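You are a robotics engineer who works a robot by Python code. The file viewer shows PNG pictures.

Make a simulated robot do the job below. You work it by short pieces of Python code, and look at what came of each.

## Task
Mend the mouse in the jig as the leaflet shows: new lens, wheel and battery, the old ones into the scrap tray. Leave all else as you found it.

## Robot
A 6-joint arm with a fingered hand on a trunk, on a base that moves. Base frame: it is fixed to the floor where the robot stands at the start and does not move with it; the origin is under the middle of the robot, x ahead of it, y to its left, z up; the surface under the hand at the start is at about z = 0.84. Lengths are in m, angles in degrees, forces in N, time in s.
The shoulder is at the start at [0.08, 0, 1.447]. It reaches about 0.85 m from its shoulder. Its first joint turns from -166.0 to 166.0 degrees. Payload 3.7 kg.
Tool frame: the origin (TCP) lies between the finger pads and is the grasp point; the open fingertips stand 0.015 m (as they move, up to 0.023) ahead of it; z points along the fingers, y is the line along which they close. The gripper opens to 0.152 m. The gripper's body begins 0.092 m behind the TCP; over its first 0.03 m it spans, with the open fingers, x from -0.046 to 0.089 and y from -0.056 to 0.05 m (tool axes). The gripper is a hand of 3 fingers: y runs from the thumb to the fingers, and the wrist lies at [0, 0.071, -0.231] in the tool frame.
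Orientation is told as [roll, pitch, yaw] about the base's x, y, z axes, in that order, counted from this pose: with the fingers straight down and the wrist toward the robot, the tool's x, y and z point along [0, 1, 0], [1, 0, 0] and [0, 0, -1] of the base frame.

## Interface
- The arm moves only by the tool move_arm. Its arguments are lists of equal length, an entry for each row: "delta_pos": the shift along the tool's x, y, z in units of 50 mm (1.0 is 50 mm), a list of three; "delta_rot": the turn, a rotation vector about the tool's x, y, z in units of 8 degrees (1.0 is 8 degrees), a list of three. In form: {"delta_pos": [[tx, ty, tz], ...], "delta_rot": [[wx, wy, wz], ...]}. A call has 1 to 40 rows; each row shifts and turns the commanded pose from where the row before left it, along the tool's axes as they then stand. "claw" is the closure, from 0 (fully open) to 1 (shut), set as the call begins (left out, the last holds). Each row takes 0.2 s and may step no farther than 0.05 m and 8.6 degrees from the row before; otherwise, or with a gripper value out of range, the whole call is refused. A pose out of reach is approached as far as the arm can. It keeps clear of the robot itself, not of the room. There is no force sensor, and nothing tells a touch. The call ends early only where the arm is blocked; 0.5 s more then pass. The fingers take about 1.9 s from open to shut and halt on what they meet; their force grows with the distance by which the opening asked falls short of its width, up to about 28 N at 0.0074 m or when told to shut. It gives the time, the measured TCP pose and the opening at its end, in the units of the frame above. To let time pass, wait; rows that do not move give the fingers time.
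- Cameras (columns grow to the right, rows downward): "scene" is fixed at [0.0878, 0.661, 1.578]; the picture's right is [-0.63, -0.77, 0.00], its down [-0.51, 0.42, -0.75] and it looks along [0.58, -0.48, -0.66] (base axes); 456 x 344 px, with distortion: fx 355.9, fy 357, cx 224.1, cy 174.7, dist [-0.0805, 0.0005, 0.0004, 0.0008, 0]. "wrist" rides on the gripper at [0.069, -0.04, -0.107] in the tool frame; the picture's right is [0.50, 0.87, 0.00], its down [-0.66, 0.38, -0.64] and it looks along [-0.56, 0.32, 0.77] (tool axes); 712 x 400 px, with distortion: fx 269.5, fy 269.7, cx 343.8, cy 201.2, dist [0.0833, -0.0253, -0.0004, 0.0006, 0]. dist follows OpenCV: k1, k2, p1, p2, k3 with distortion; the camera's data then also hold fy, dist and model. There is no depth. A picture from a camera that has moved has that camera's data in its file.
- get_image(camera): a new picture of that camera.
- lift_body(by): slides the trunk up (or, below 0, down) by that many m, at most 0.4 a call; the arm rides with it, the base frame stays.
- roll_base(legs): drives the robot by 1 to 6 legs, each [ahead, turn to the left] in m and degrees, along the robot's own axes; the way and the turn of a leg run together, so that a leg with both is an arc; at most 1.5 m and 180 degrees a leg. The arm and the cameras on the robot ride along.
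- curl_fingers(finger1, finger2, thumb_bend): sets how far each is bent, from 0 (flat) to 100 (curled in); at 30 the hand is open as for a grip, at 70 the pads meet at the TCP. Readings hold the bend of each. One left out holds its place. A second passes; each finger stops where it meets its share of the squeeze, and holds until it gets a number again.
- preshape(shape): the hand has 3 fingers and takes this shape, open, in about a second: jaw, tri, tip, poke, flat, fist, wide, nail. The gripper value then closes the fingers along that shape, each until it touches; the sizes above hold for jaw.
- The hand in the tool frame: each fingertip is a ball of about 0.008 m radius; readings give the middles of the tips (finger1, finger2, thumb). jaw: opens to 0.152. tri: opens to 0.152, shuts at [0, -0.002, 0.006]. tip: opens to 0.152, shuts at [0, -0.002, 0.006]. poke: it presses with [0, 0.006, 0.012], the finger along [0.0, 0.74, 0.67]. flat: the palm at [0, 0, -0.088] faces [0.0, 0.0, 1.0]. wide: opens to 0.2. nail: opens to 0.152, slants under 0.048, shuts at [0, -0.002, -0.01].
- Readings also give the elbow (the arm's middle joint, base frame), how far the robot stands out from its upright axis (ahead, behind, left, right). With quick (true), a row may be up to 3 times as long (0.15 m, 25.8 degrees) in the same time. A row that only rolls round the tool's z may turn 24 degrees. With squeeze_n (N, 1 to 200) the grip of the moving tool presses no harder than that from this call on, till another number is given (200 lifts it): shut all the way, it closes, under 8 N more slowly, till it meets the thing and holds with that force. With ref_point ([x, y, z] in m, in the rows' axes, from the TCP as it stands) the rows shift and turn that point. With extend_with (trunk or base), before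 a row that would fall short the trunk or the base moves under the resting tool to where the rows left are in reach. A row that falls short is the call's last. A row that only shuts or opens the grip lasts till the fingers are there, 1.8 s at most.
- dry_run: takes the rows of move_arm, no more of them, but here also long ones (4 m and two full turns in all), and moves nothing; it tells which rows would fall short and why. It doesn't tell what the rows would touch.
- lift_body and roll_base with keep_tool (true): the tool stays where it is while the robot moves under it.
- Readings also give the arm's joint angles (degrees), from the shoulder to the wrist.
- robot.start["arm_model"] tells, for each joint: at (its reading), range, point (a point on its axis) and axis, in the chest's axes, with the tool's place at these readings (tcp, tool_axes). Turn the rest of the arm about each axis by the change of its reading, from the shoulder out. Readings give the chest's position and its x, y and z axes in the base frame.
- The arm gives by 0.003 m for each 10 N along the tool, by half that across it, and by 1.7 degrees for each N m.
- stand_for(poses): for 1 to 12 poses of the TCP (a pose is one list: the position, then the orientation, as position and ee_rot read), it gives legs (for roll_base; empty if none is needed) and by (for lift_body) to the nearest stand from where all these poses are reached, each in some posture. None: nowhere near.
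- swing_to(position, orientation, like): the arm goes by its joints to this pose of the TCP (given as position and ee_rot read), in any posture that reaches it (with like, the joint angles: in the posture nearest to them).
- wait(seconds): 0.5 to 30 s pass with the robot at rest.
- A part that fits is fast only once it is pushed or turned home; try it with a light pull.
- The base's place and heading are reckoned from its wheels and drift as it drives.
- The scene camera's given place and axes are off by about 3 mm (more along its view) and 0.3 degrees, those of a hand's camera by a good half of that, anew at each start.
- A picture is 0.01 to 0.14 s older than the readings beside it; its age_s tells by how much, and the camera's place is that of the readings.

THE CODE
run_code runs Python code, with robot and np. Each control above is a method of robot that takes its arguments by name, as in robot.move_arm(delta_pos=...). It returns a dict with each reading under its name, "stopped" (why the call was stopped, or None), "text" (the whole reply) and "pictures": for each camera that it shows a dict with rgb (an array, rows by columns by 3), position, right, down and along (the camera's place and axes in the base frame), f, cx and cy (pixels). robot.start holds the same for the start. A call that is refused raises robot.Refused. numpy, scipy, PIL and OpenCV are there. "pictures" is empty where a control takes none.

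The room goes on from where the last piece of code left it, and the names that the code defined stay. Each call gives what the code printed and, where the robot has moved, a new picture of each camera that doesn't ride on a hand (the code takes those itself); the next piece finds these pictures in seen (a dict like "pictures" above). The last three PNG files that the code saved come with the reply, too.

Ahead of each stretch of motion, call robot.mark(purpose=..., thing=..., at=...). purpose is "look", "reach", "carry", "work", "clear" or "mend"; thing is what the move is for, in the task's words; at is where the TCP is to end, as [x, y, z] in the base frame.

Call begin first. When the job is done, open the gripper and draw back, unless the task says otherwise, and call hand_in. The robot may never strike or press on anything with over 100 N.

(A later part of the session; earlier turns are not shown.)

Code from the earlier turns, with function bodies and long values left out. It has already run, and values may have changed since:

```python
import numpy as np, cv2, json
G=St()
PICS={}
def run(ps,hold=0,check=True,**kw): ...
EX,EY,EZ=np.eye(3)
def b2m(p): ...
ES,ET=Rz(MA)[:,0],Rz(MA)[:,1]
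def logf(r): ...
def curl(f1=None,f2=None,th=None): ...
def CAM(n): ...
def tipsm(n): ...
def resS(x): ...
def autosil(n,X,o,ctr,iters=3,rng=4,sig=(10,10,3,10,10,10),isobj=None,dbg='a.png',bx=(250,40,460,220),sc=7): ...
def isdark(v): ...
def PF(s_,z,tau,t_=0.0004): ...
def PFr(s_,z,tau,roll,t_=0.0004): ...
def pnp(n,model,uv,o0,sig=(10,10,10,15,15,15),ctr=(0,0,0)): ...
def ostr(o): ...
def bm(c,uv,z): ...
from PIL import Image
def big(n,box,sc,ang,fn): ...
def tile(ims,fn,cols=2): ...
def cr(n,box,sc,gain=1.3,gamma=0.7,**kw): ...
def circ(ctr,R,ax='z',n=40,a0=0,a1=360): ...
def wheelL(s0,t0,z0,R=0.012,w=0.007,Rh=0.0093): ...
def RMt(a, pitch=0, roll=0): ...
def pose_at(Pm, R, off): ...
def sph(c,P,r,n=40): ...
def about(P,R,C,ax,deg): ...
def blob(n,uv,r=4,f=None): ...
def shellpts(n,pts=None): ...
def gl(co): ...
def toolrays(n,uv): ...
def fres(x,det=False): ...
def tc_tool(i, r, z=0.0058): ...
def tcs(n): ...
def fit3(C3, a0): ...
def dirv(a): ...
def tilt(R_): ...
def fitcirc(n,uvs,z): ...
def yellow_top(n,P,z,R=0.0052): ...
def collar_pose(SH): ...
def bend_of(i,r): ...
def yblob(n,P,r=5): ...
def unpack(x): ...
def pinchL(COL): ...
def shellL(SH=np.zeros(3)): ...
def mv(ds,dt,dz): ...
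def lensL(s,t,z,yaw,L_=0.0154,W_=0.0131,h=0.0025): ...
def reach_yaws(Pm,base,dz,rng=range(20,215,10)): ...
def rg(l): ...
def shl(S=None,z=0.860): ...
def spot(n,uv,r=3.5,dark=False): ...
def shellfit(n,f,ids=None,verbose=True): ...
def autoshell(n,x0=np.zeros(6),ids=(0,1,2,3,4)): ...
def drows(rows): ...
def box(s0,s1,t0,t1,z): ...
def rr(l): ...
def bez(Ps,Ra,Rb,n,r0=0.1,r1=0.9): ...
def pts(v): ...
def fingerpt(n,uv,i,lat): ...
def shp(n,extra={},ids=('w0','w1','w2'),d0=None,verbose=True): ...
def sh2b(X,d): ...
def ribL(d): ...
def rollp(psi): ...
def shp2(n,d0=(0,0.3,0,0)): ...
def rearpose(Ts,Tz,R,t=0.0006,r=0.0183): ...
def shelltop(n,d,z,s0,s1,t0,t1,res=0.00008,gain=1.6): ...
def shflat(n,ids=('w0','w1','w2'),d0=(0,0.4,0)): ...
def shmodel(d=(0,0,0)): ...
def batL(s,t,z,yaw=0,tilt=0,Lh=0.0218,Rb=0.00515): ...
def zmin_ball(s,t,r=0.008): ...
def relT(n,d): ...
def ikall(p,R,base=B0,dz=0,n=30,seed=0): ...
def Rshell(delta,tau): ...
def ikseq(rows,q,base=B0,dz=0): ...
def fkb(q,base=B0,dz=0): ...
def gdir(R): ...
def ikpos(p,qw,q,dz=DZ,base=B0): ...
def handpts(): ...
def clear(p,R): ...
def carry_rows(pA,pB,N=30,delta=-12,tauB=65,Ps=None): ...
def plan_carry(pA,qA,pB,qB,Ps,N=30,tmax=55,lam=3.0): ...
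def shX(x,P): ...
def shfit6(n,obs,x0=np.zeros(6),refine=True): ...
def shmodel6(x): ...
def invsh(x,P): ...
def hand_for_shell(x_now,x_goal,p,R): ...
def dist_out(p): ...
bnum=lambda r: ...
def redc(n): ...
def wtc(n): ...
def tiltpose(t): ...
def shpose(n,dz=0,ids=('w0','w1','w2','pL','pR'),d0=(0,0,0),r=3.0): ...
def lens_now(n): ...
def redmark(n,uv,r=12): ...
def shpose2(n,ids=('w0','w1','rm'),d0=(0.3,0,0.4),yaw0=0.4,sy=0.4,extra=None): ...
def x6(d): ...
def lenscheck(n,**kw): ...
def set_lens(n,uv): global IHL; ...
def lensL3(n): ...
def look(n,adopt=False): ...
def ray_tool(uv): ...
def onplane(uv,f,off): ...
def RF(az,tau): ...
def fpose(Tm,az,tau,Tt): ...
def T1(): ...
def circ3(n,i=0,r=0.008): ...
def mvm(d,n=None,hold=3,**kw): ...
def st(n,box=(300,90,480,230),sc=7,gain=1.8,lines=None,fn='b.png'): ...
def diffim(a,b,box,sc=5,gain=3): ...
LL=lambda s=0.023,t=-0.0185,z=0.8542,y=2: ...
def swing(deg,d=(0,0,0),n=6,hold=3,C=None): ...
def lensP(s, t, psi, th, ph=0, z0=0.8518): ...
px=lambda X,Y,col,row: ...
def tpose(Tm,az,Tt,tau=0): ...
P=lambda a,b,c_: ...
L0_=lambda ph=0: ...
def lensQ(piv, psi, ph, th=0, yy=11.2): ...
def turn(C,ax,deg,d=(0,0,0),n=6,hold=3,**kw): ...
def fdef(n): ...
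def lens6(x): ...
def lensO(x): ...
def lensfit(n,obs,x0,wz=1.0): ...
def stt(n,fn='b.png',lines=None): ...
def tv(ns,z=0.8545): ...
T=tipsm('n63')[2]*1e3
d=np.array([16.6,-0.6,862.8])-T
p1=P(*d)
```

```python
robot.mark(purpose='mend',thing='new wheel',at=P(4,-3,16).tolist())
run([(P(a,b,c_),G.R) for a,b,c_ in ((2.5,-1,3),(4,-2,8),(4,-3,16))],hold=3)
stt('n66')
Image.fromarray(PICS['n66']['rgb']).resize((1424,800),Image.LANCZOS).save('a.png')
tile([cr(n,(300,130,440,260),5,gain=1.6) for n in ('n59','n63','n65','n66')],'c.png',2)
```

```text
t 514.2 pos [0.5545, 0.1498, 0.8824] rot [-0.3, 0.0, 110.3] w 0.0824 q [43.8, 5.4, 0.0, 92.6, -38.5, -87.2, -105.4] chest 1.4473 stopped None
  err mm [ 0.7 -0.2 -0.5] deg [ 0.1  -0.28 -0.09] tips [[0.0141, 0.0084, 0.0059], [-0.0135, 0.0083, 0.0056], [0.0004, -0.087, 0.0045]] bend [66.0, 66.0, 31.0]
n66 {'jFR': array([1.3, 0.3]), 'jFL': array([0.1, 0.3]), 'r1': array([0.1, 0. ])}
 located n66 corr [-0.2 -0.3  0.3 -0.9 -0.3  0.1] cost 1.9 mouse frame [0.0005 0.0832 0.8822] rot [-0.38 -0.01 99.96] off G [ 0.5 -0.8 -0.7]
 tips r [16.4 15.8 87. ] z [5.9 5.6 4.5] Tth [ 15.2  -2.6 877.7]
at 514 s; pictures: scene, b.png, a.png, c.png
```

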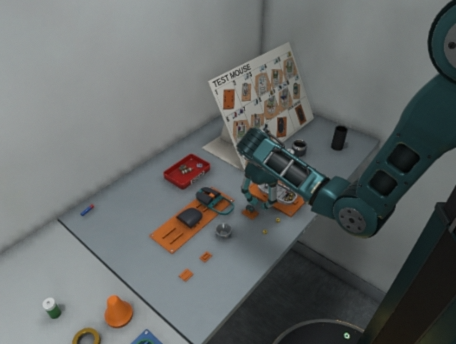

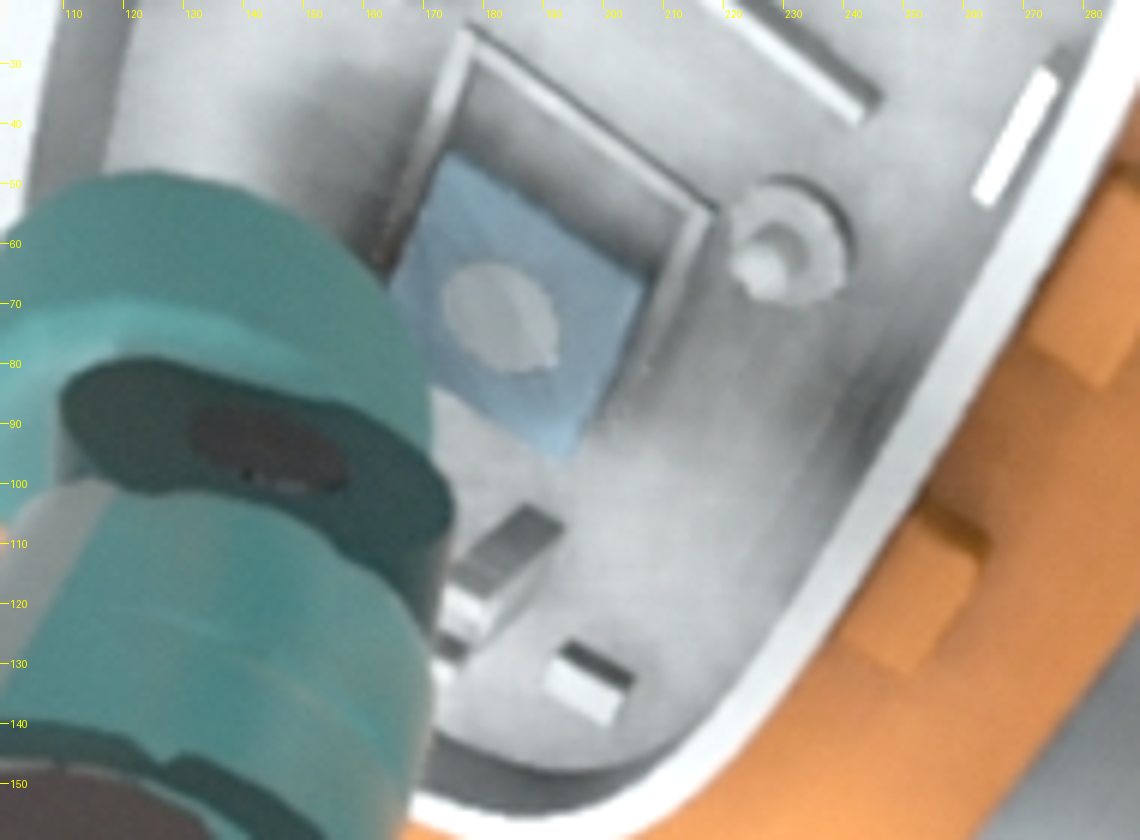

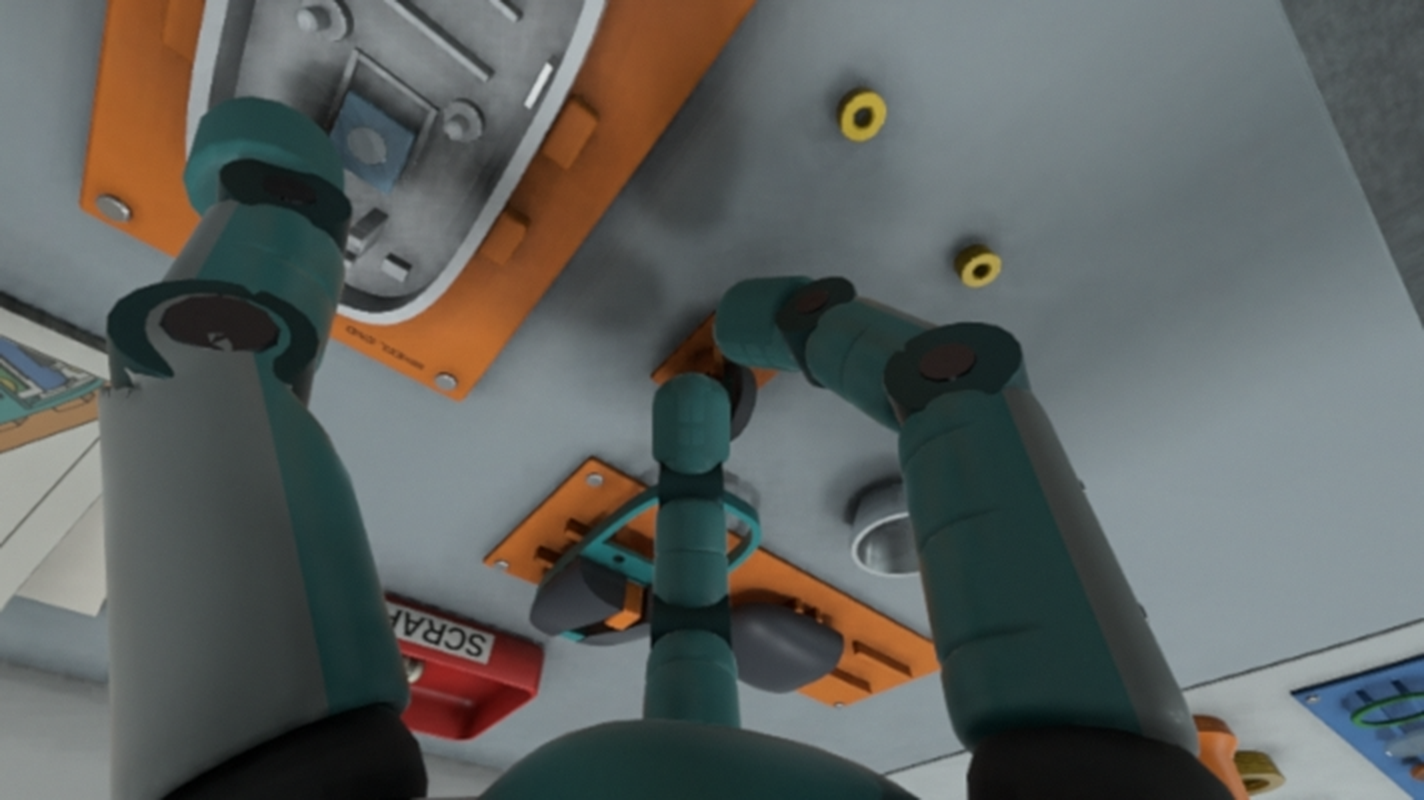

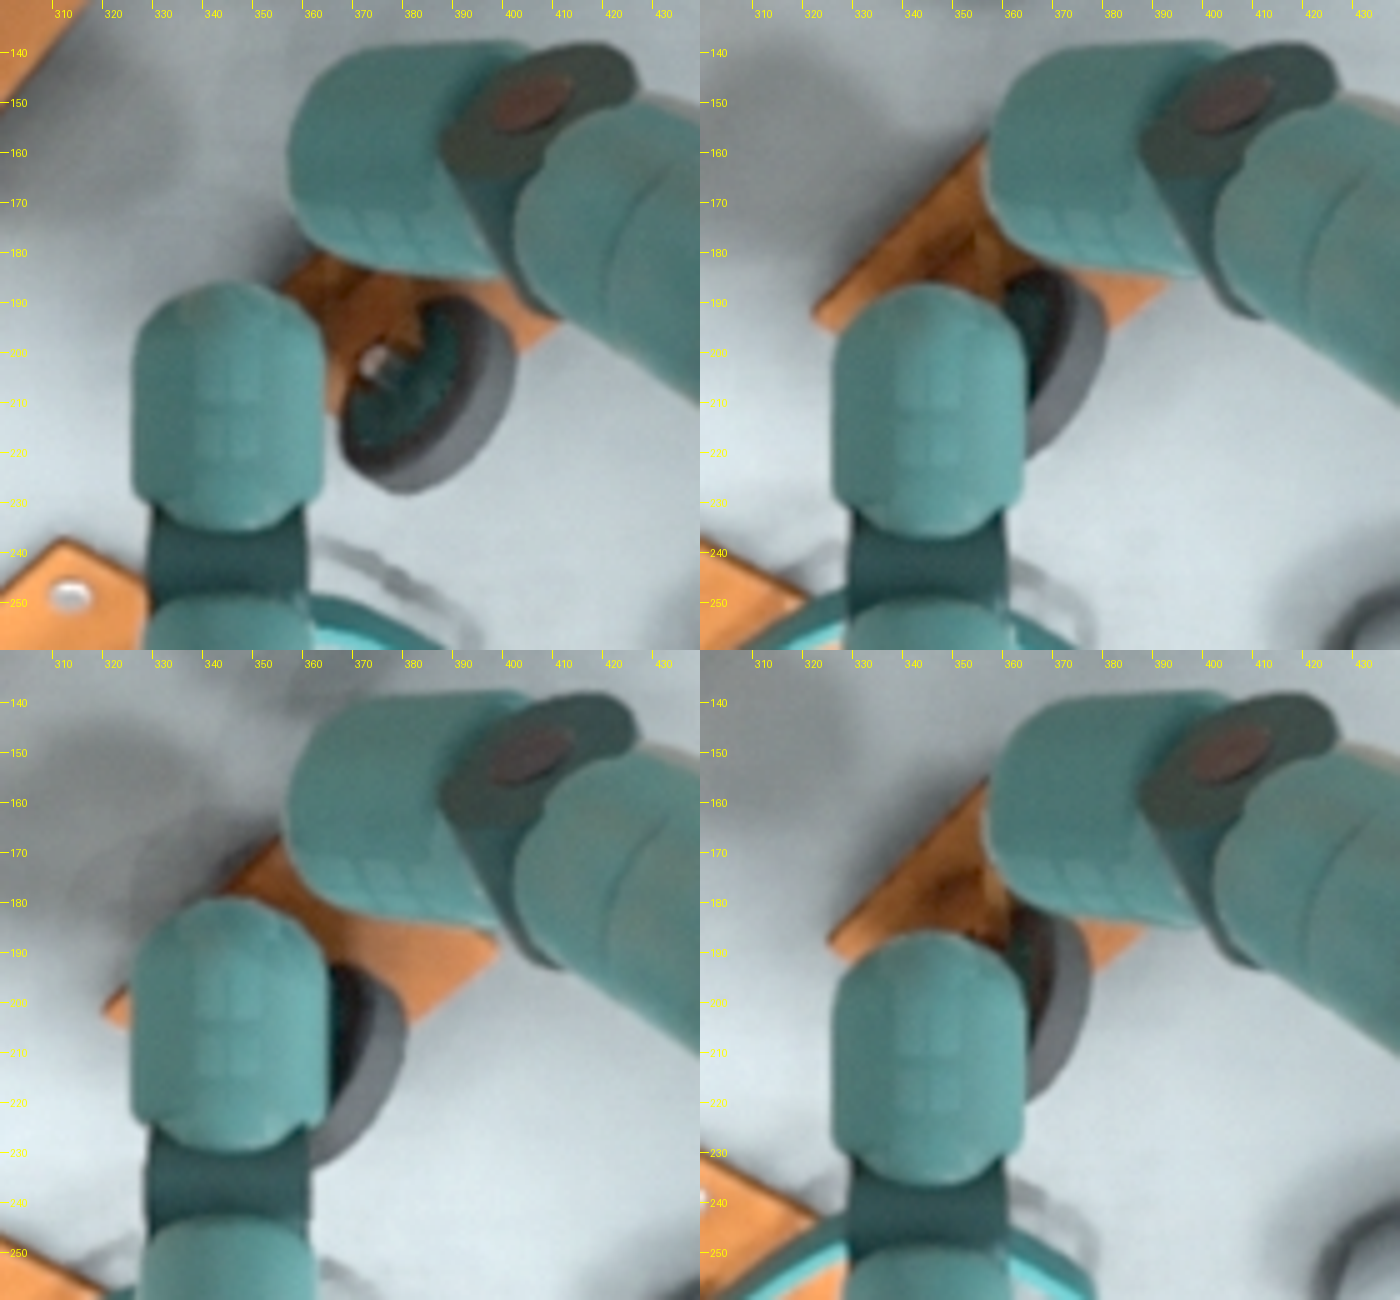

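```python
TT=np.array(G.last['fingertips'][2])
c=CAM('n66');print(bm(c,[183,72],0.8566)*1e3)
p1,R1=tpose([0.0158,-0.0005,0.8660],304,TT)
robot.mark(purpose='mend',thing='new lens',at=p1.tolist())
run(bez([G.p,(G.p+p1)/2+0.008*EZ+0.003*ET,p1+0.006*EZ,p1],G.R,R1,6,0,0.8),hold=3)
stt('n67');tv(['n67'])
```

```text
[ 14.0602   0.6852 856.6   ]
t 516.4 pos [0.5245, 0.1335, 0.8685] rot [-0.4, -0.1, 133.9] w 0.0846 q [49.3, -4.0, 0.0, 100.6, -29.9, -69.5, -129.0] chest 1.4473 stopped None
  err mm [ 0.6  1.3 -2. ] deg [ 0.35 -0.22 -0.49] tips [[0.0141, 0.0084, 0.0059], [-0.0144, 0.0083, 0.0049], [0.0, -0.0902, 0.0051]] bend [66.0, 66.0, 30.0]
n67 {'jRL': array([1.1, 0.8])}
 located n67 corr [ 0.4 -0.4 -0.1 -0.  -0.1  0.3] cost 0.9 mouse frame [-0.0317  0.072   0.8687] rot [ -0.36  -0.08 123.59] off G [ 0.7  0.3 -1.8]
 tips r [16.4 16.6 90.2] z [5.9 4.9 5.1] Tth [ 18.2  -3.1 863.5]
at 517 s; pictures: scene, b.png, a.png
```

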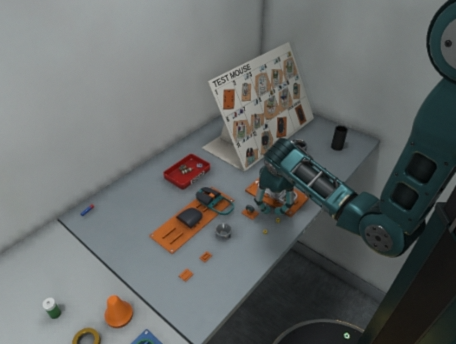

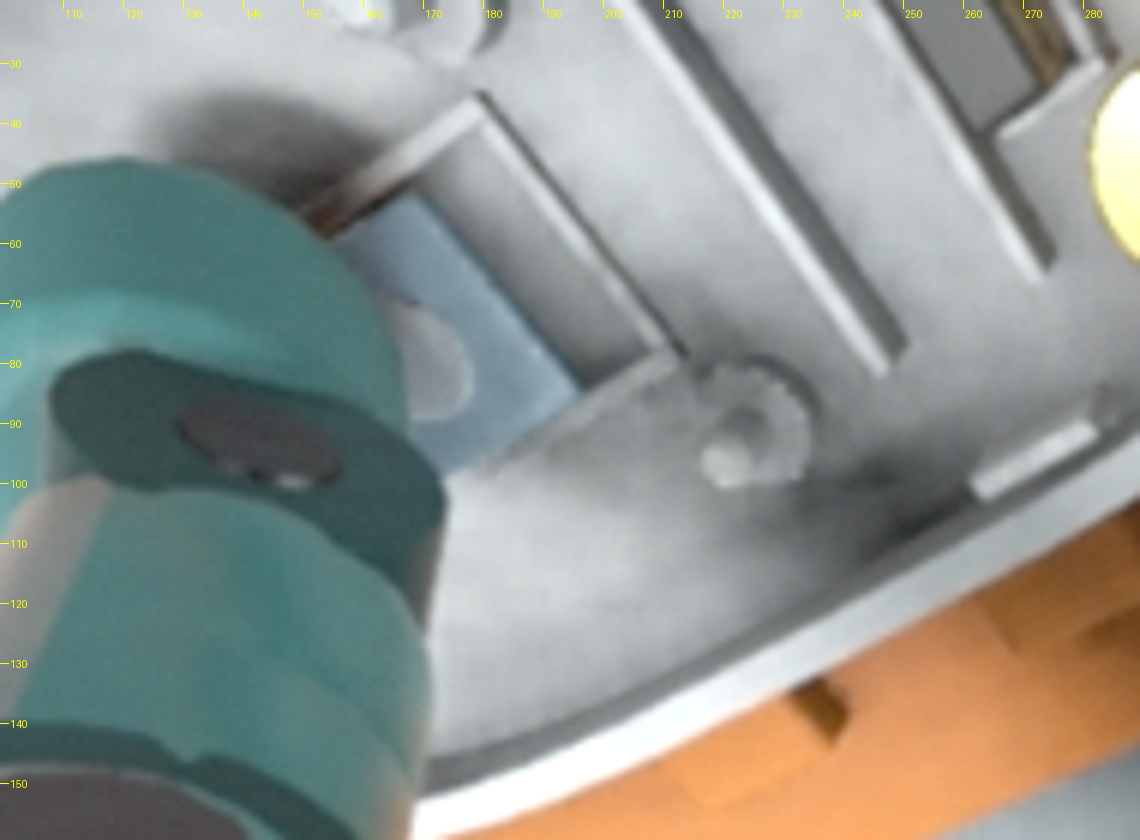

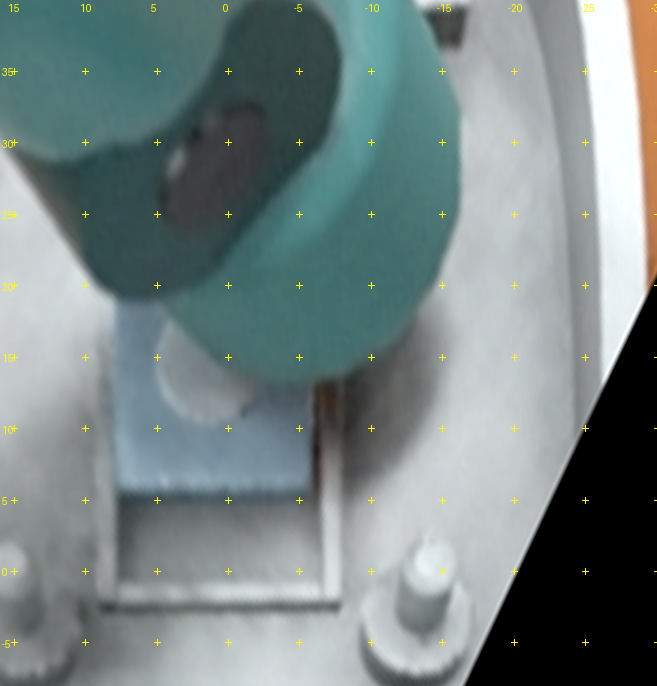

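```python
run([(P(a,b,c_),G.R) for a,b,c_ in ((-0.7,0.4,-0.5),(-1.8,0.7,-0.8),(-3,0.9,-1.0),(-4.2,1.0,-1.2),(-5.4,1.1,-1.4),(-6.6,1.2,-1.6),(-7.4,1.2,-1.8))],hold=3)
stt('n68');tv(['n67','n68'])
```

```text
t 518.7 pos [0.5181, 0.1322, 0.8675] rot [-0.4, 0.0, 133.9] w 0.0827 q [49.2, -5.3, 0.0, 101.6, -30.0, -69.4, -128.8] chest 1.4473 stopped None
  err mm [ 1.7  0.2 -1.2] deg [ 0.28 -0.29 -0.49] tips [[0.0141, 0.0084, 0.0059], [-0.0144, 0.0083, 0.0049], [0.0, -0.0891, 0.0044]] bend [66.0, 66.0, 31.0]
n68 {}
 located n68 corr [0. 0. 0. 0. 0. 0.] cost 0.0 mouse frame [-0.0391  0.0731  0.8674] rot [ -0.43  -0.01 123.54] off G [ 0.8  0.2 -1.3]
 tips r [16.4 16.6 89.1] z [5.9 4.9 4.4] Tth [ 10.1  -1.2 863. ]
at 519 s; pictures: scene, b.png, a.png
```

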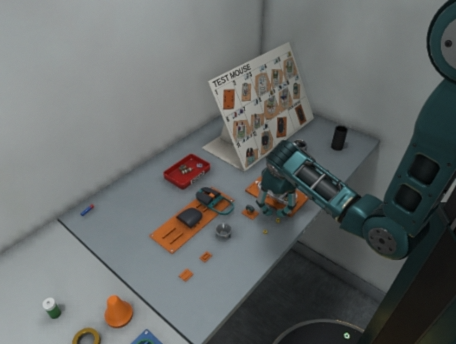

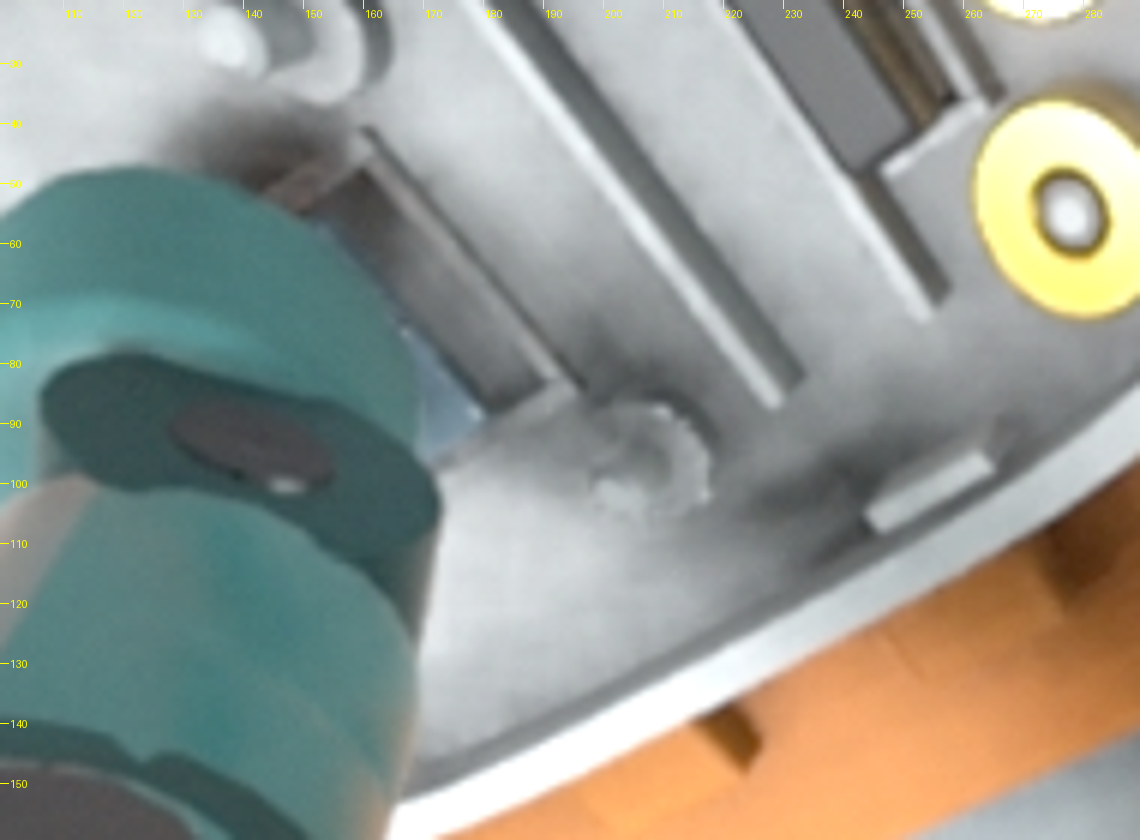

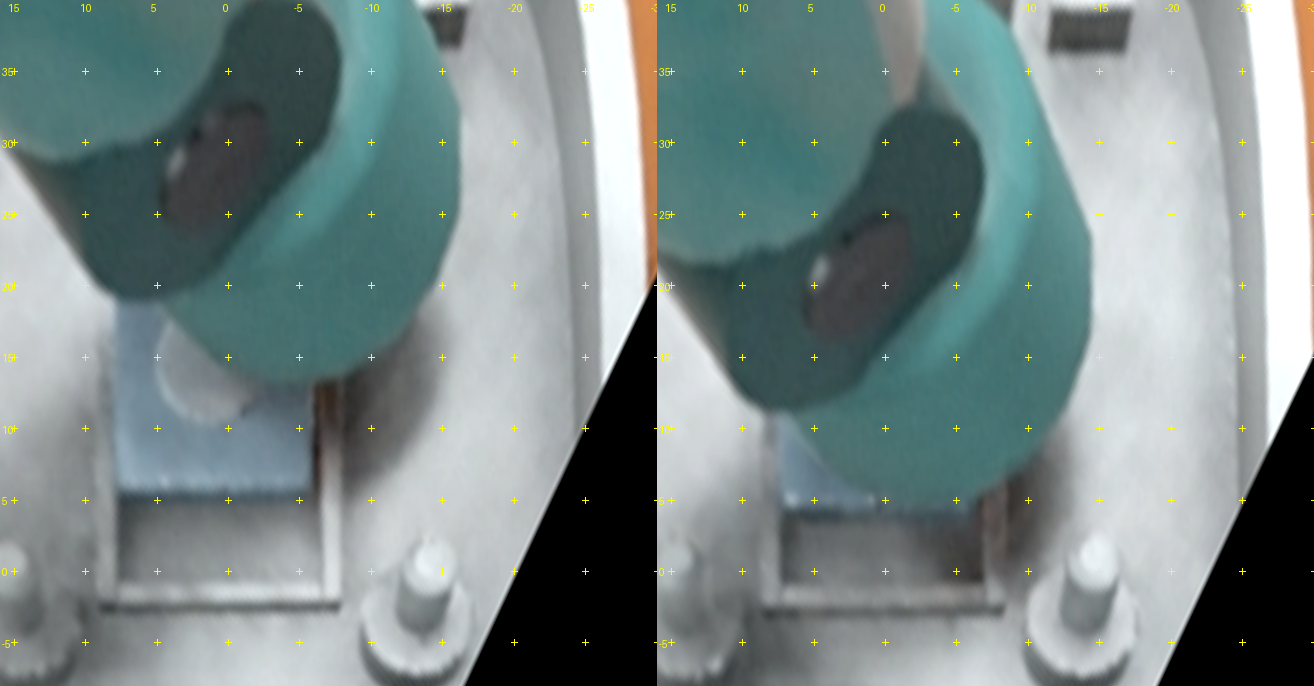

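```python
run([(P(a,b,c_),G.R) for a,b,c_ in ((0,0,3),(2,-0.3,5),(5,-0.5,4.5),(5.6,-0.6,2),(5.6,-0.6,0),(5.4,-0.6,-1.3))],hold=2)
stt('n69',fn=None)
run([(P(-1.0*k,-0.15*k,-0.15*k),G.R) for k in range(1,7)],hold=3)
stt('n70');tv(['n69','n70'])
```

```text
t 520.8 pos [0.5219, 0.1341, 0.8678] rot [-0.4, 0.0, 133.9] w 0.0874 q [49.0, -4.5, 0.0, 100.5, -30.2, -69.1, -128.5] chest 1.4473 stopped None
  err mm [0.1 1.7 0.4] deg [ 0.28 -0.29 -0.49] tips [[0.0141, 0.0084, 0.0059], [-0.0144, 0.0083, 0.0049], [-0.0004, -0.0942, 0.0032]] bend [66.0, 66.0, 31.0]
n69 {'jRL': array([1.8, 1.1])}
 located n69 corr [ 0.6 -0.5 -0.2 -0.  -0.2  0.3] cost 2.0 mouse frame [-0.0342  0.0732  0.8668] rot [ -0.36  -0.06 123.58] off G [ 0.2  0.8 -0.6]
 tips r [16.4 16.6 94.2] z [5.9 4.9 3.2] Tth [ 18.3  -5.1 863.5]
t 523.1 pos [0.5162, 0.1326, 0.8657] rot [-0.4, 0.0, 133.9] w 0.0903 q [49.4, -5.3, 0.0, 101.1, -30.1, -68.8, -128.7] chest 1.4473 stopped None
  err mm [ 0.1  2.1 -0.8] deg [ 0.28 -0.29 -0.49] tips [[0.0141, 0.0084, 0.0059], [-0.0144, 0.0083, 0.0049], [-0.0003, -0.0956, 0.0004]] bend [66.0, 66.0, 32.0]
n70 {}
 located n70 corr [0. 0. 0. 0. 0. 0.] cost 0.0 mouse frame [-0.0401  0.0731  0.8656] rot [ -0.36  -0.02 123.57] off G [ 0.2  1.6 -0.9]
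 tips r [16.4 16.6 95.6] z [5.9 4.9 0.4] Tth [ 13.1  -6.4 865.2]
at 523 s; pictures: scene, b.png, a.png
```

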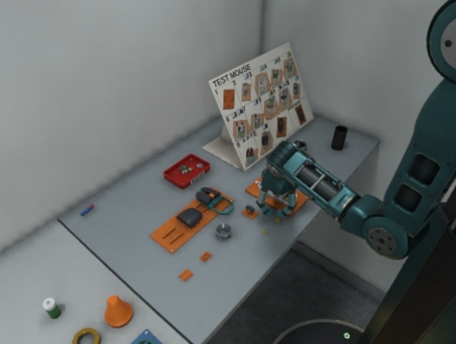

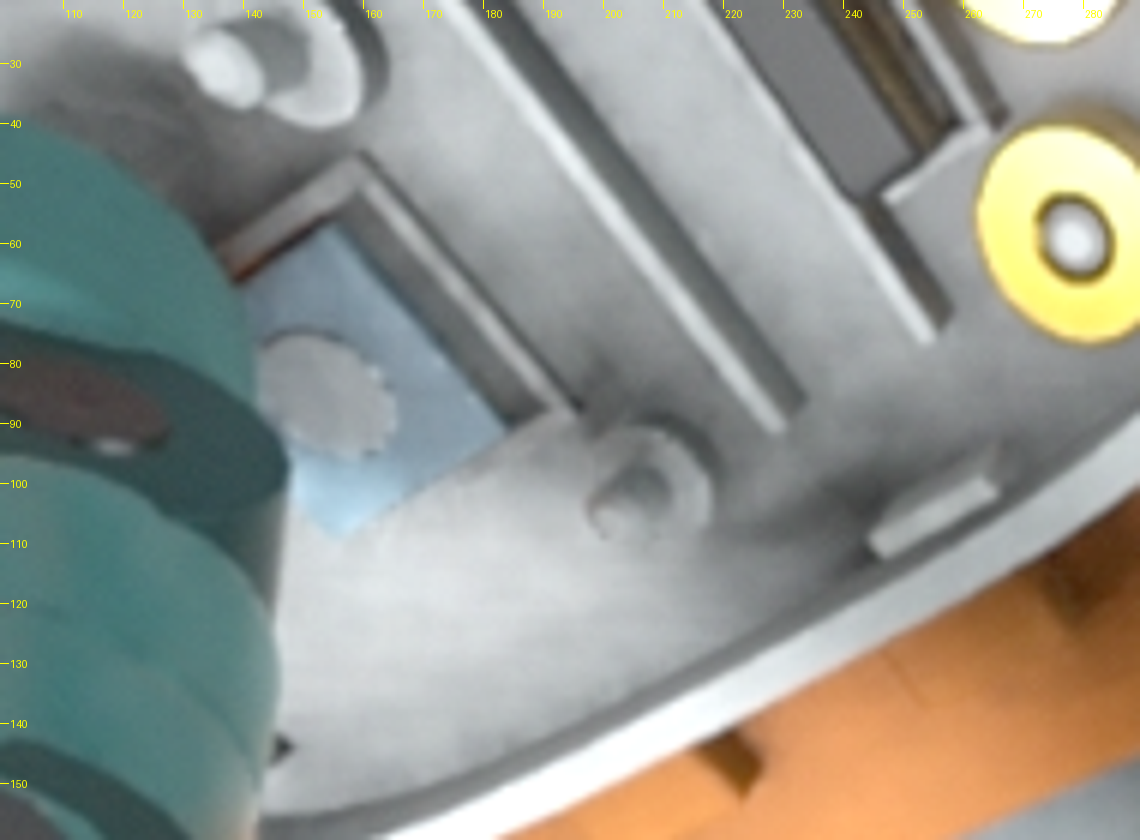

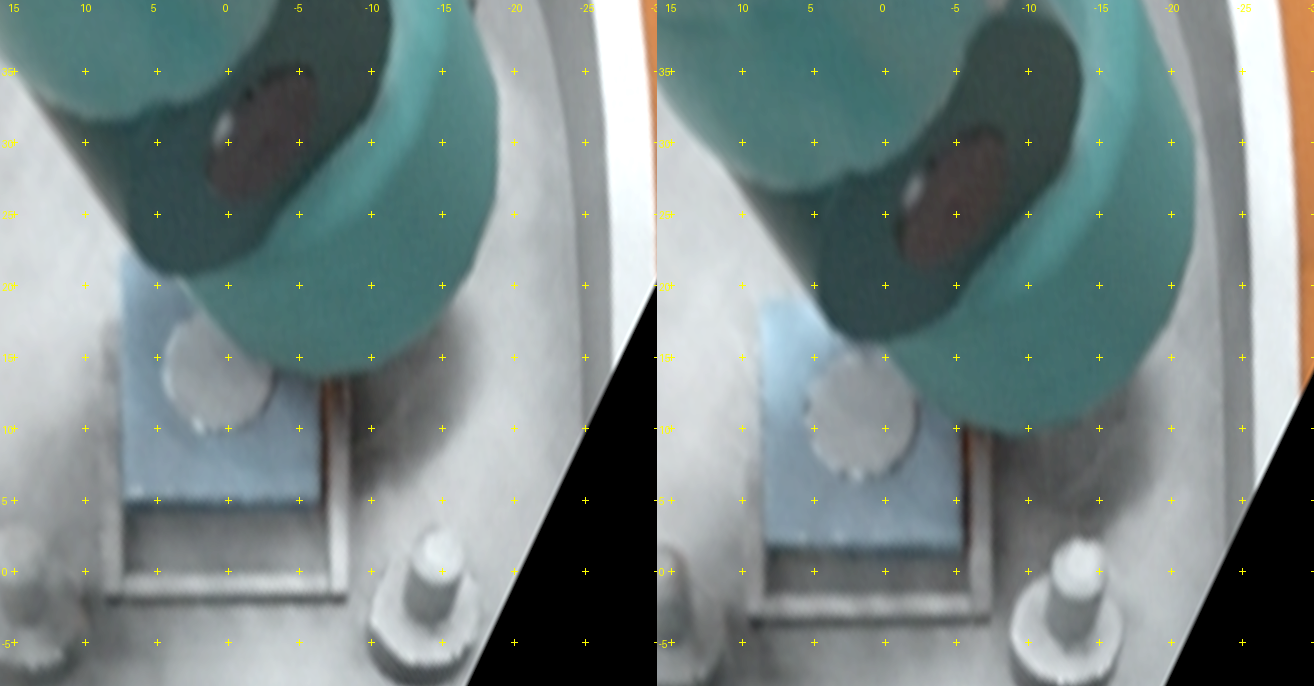

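```python
run([(P(a,b,c_),G.R) for a,b,c_ in ((0,0,3),(1,0.5,6.5),(4,1.5,8))],hold=1)
curl(66,66,33);G.last=robot.wait(seconds=0.5);logf(G.last)
stt('n71',fn=None)
T=tipsm('n71')[2]*1e3
d=np.array([22.0,0.8,863.0])-T;print(d)
p1=P(*d)
run(bez([G.p,p1+0.005*EZ,p1+0.003*EZ,p1],G.R,G.R,5),hold=3)
stt('n72');tv(['n71','n72'])
```

```text
t 524.4 pos [0.5204, 0.134, 0.8743] rot [-0.4, -0.1, 133.9] w 0.0818 q [49.1, -4.7, 0.0, 102.3, -29.8, -70.5, -129.4] chest 1.4473 stopped None
  err mm [ 0.7  1.3 -0.2] deg [ 0.35 -0.22 -0.49] tips [[0.0141, 0.0084, 0.0059], [-0.0144, 0.0083, 0.0049], [-0.0001, -0.0882, 0.0057]] bend [66.0, 66.0, 30.0]
t 525.3 pos [0.5203, 0.1339, 0.8743] rot [-0.4, -0.1, 133.9] w 0.0758 q [49.1, -4.7, 0.0, 102.3, -29.8, -70.5, -129.4] chest 1.4473 stopped None
  err mm [ 0.6  1.2 -0.2] deg [ 0.35 -0.22 -0.49] tips [[0.0141, 0.0084, 0.0059], [-0.0144, 0.0083, 0.0049], [0.0011, -0.0823, 0.0055]] bend [66.0, 66.0, 35.0]
[(66.0, np.float64(0.0164), 0.0059), (66.0, np.float64(0.0166), 0.0049), (35.0, np.float64(0.0823), 0.0055)]
[(66.0, np.float64(0.0164), 0.0059), (66.0, np.float64(0.0166), 0.0049), (35.0, np.float64(0.0823), 0.0055)]
n71 {'jRL': array([1.5, 1.3])}
 located n71 corr [ 0.5 -0.6 -0.2 -0.  -0.2  0.3] cost 1.8 mouse frame [-0.0356  0.0732  0.8735] rot [ -0.37  -0.06 123.6 ] off G [ 0.9  0.3 -1. ]
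 tips r [16.4 16.6 82.3] z [5.9 4.9 5.5] Tth [  9.    4.1 867.9]
[12.9553 -3.3091 -4.8745]
t 527.5 pos [0.5354, 0.1328, 0.8701] rot [-0.4, -0.1, 133.9] w 0.0758 q [49.3, -2.3, 0.0, 98.7, -29.9, -69.4, -128.9] chest 1.4473 stopped None
  err mm [2.3 1.1 0.5] deg [ 0.35 -0.22 -0.49] tips [[0.0141, 0.0084, 0.0059], [-0.0144, 0.0083, 0.0049], [0.0011, -0.0823, 0.0055]] bend [66.0, 66.0, 35.0]
n72 {'jFL': array([-0.3, -0.5]), 'jRL': array([-0.5, -0. ])}
 located n72 corr [-0.2  0.1  0.2  0.  -0.3  0.8] cost 0.7 mouse frame [-0.0221  0.07    0.869 ] rot [ -0.44  -0.1  123.61] off G [ 1.4  0.5 -0.6]
 tips r [16.4 16.6 82.3] z [5.9 4.9 5.5] Tth [ 22.6   0.9 863.3]
at 528 s; pictures: scene, b.png, a.png
```

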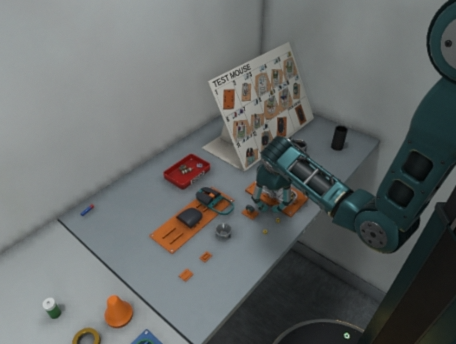

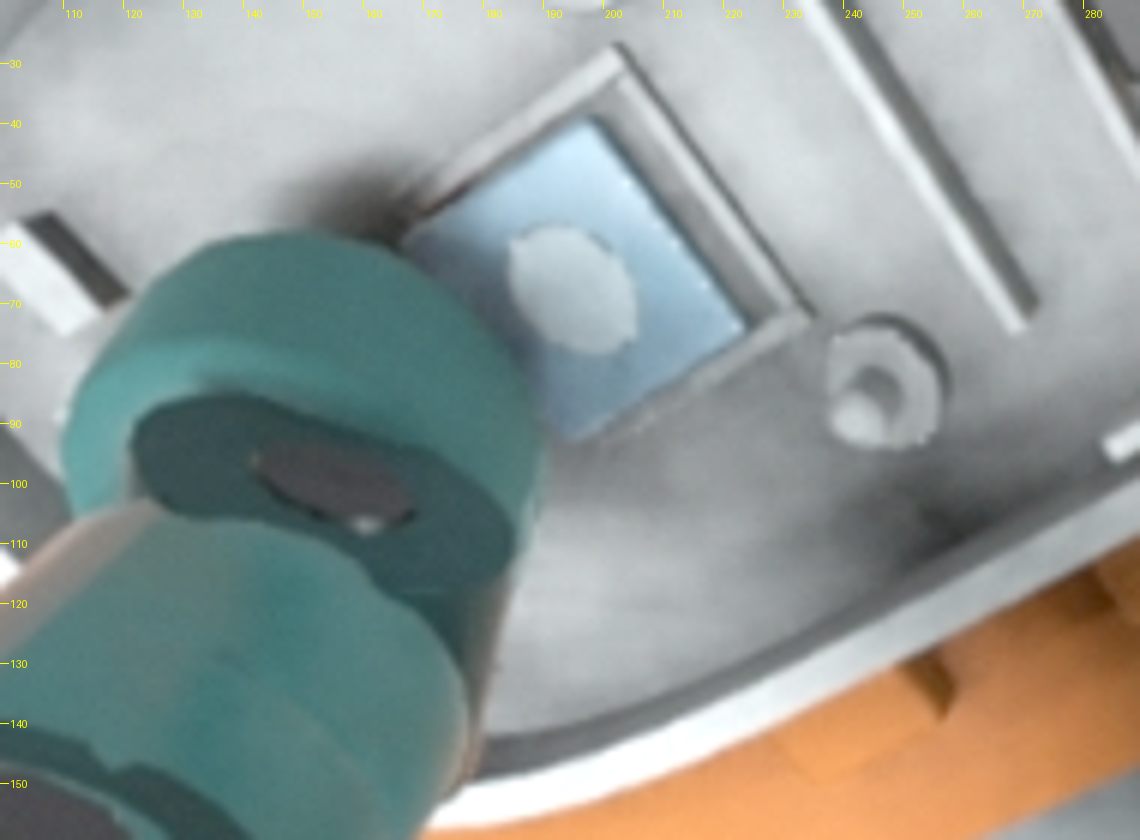

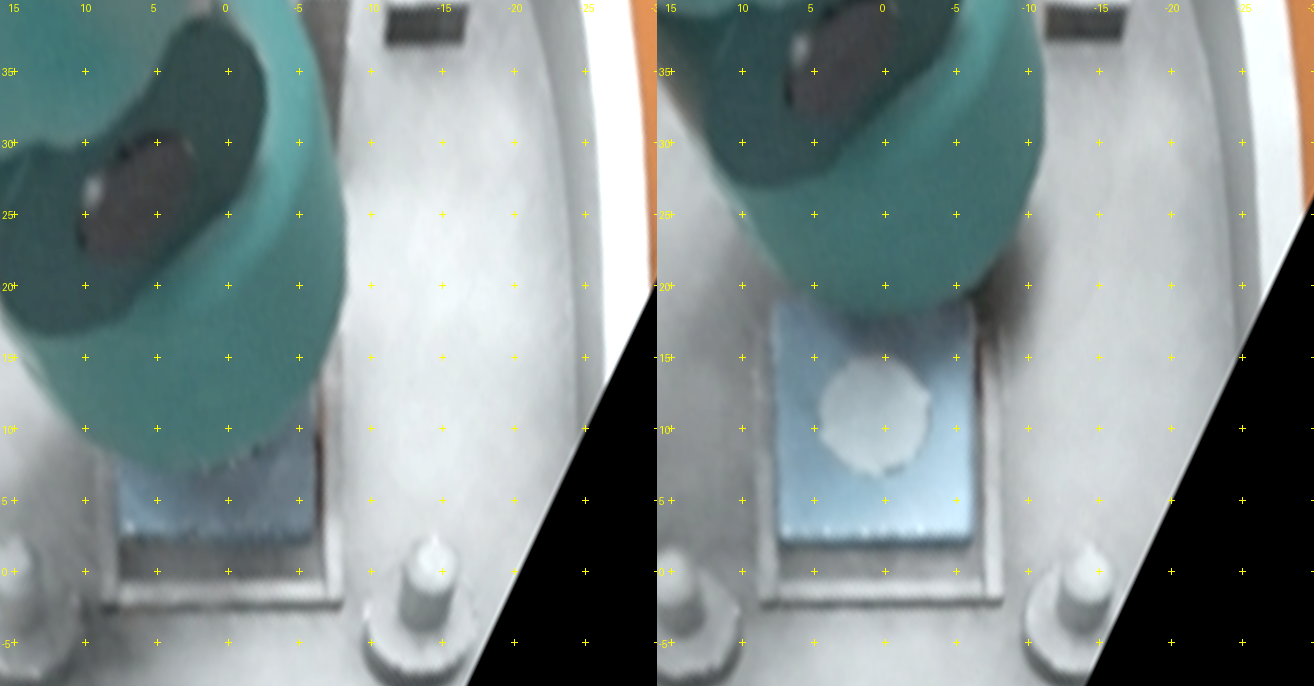

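```python
import inspect
print(b2m(G.p))
```

```text
[-0.0236  0.0697  0.8696]
at 528 s; pictures: none, as the robot has not moved
```

```python
c=stt('n73');tv(['n72','n73'])
```

```text
n73 {'jFL': array([-0.3, -0.5]), 'jRL': array([-0.5, -0. ])}
 located n73 corr [-0.2  0.1  0.2  0.  -0.4  0.8] cost 0.7 mouse frame [-0.0221  0.07    0.869 ] rot [ -0.44  -0.1  123.61] off G [ 1.4  0.5 -0.6]
 tips r [16.4 16.6 82.3] z [5.9 4.9 5.5] Tth [ 22.6   0.9 863.3]
at 528 s; pictures: b.png, a.png
```

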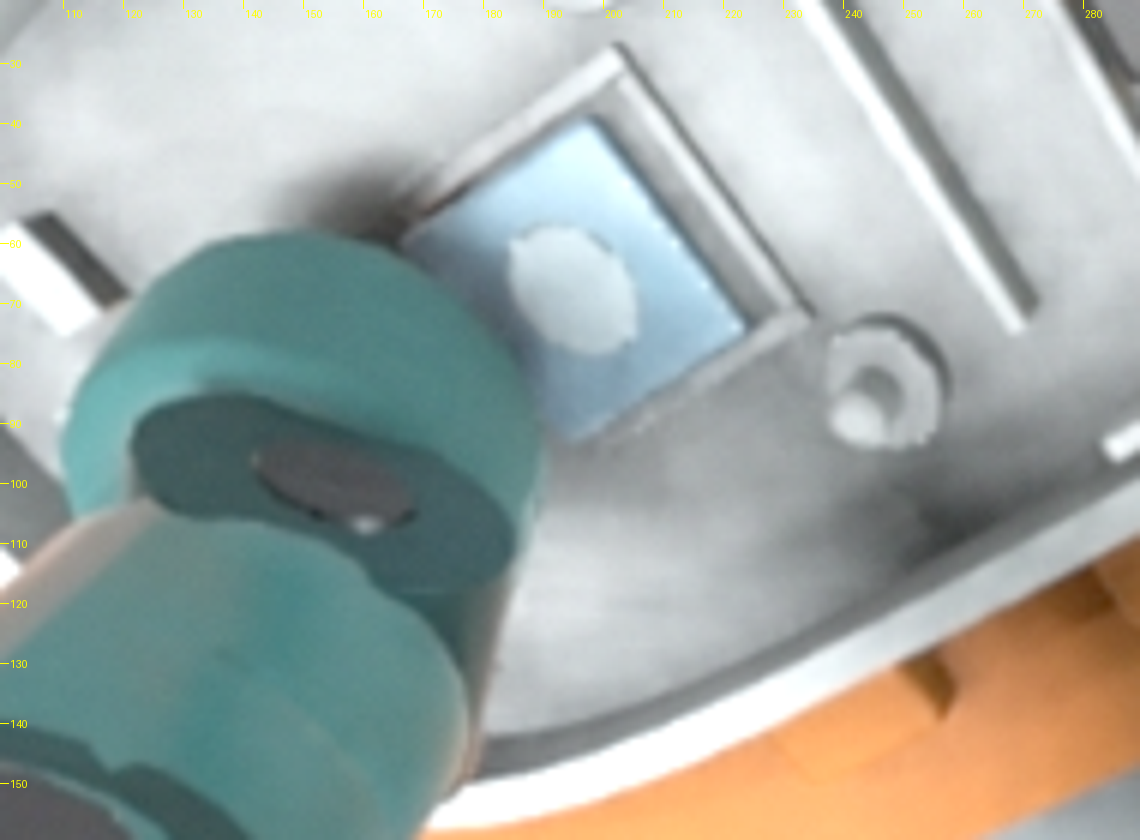

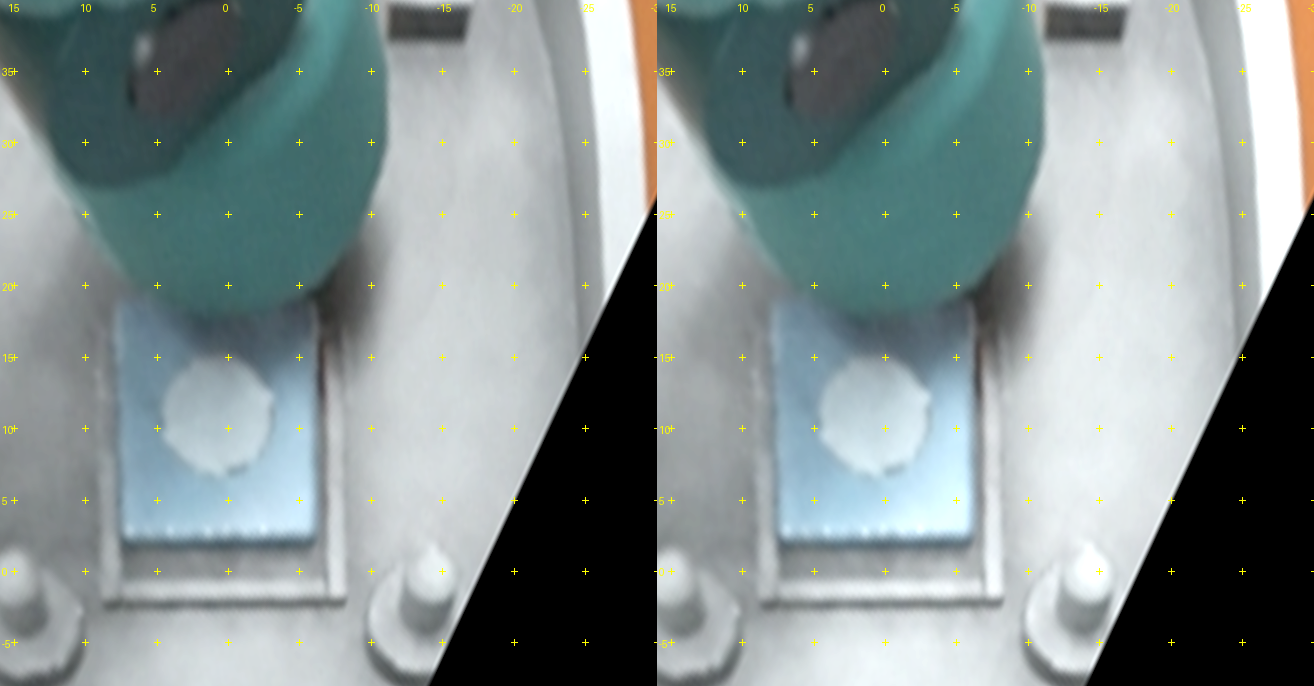

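```python
robot.mark(purpose='work',thing='new lens',at=list(P(-3.5,0,-1.3)))
run([(P(0,0,-0.7),G.R),(P(-0.3,0,-1.3),G.R),(P(-1.2,0,-1.3),G.R),(P(-2.3,0,-1.3),G.R),(P(-3.5,0,-1.3),G.R)],hold=3)
c=stt('n74');tv(['n73','n74'])
```

```text
t 529.2 pos [0.5311, 0.1317, 0.8676] rot [-0.4, -0.1, 133.9] w 0.0765 q [49.5, -2.9, 0.0, 98.9, -29.9, -69.0, -128.9] chest 1.4473 stopped None
  err mm [ 1.5  0.6 -0.7] deg [ 0.35 -0.22 -0.49] tips [[0.0141, 0.0084, 0.0059], [-0.0144, 0.0083, 0.0049], [-0.0005, -0.0825, 0.006]] bend [66.0, 66.0, 34.0]
n74 {'jFL': array([-0.5, -0.3]), 'jRL': array([ 0.9, -0.6])}
 located n74 corr [ 0.3  0.3 -0.3  0.1  0.   0.9] cost 1.3 mouse frame [-0.0255  0.0697  0.8674] rot [ -0.39  -0.14 123.61] off G [ 1.5  0.3 -0.9]
 tips r [16.4 16.6 82.5] z [5.9 4.9 6. ] Tth [ 20.6   1.3 861.2]
at 529 s; pictures: scene, b.png, a.png
```

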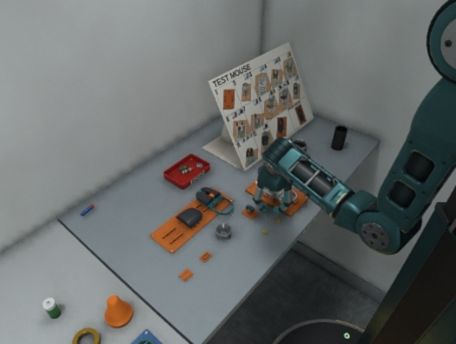

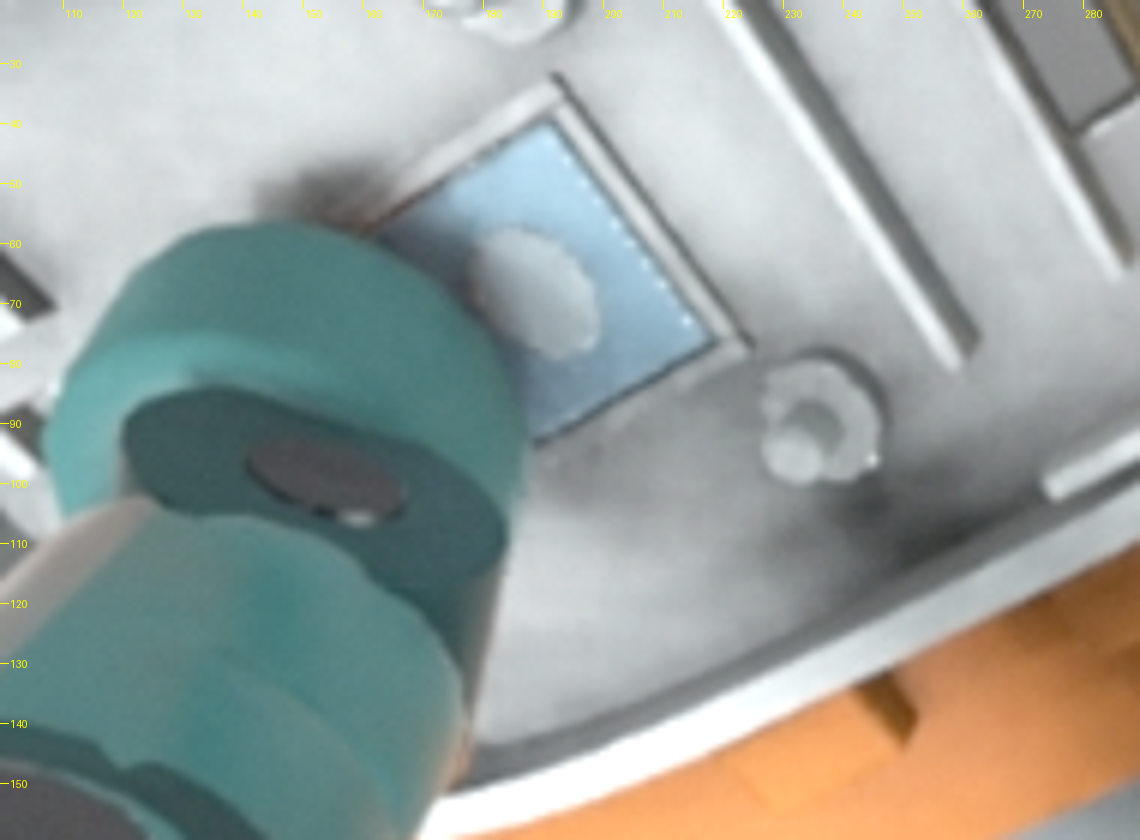

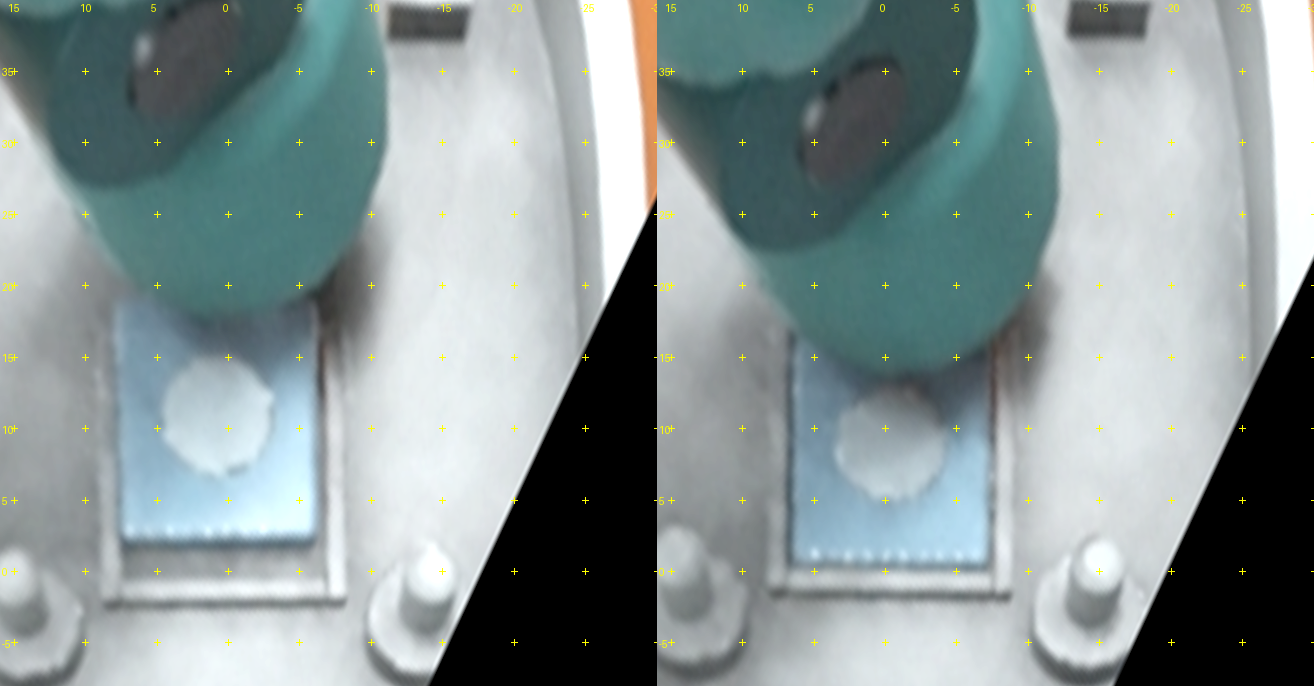

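```python
robot.mark(purpose='work',thing='new lens',at=list(P(-4,0,6)))
run([(P(0,0,2.5),G.R),(P(-1,0,5),G.R),(P(-3,0,6),G.R)],hold=2)
c=stt('n75');tv(['n74','n75'])
```

```text
t 530.4 pos [0.5273, 0.131, 0.8745] rot [-0.4, -0.1, 133.9] w 0.0763 q [49.7, -3.5, 0.0, 100.9, -29.6, -70.0, -129.8] chest 1.4473 stopped None
  err mm [0.6 0.4 0.2] deg [ 0.35 -0.22 -0.49] tips [[0.0141, 0.0084, 0.0059], [-0.0144, 0.0083, 0.0049], [-0.0005, -0.0825, 0.006]] bend [66.0, 66.0, 34.0]
n75 {'jFL': array([-0.2,  1.4]), 'jRL': array([0.2, 1.8])}
 located n75 corr [-0.1 -0.5 -0.6 -0.   0.3  0.2] cost 2.1 mouse frame [-0.0294  0.0692  0.8734] rot [ -0.4   -0.12 123.62] off G [ 0.8 -0.4 -1. ]
 tips r [16.4 16.6 82.5] z [5.9 4.9 6. ] Tth [ 16.8   0.8 867.2]
at 530 s; pictures: scene, b.png, a.png
```

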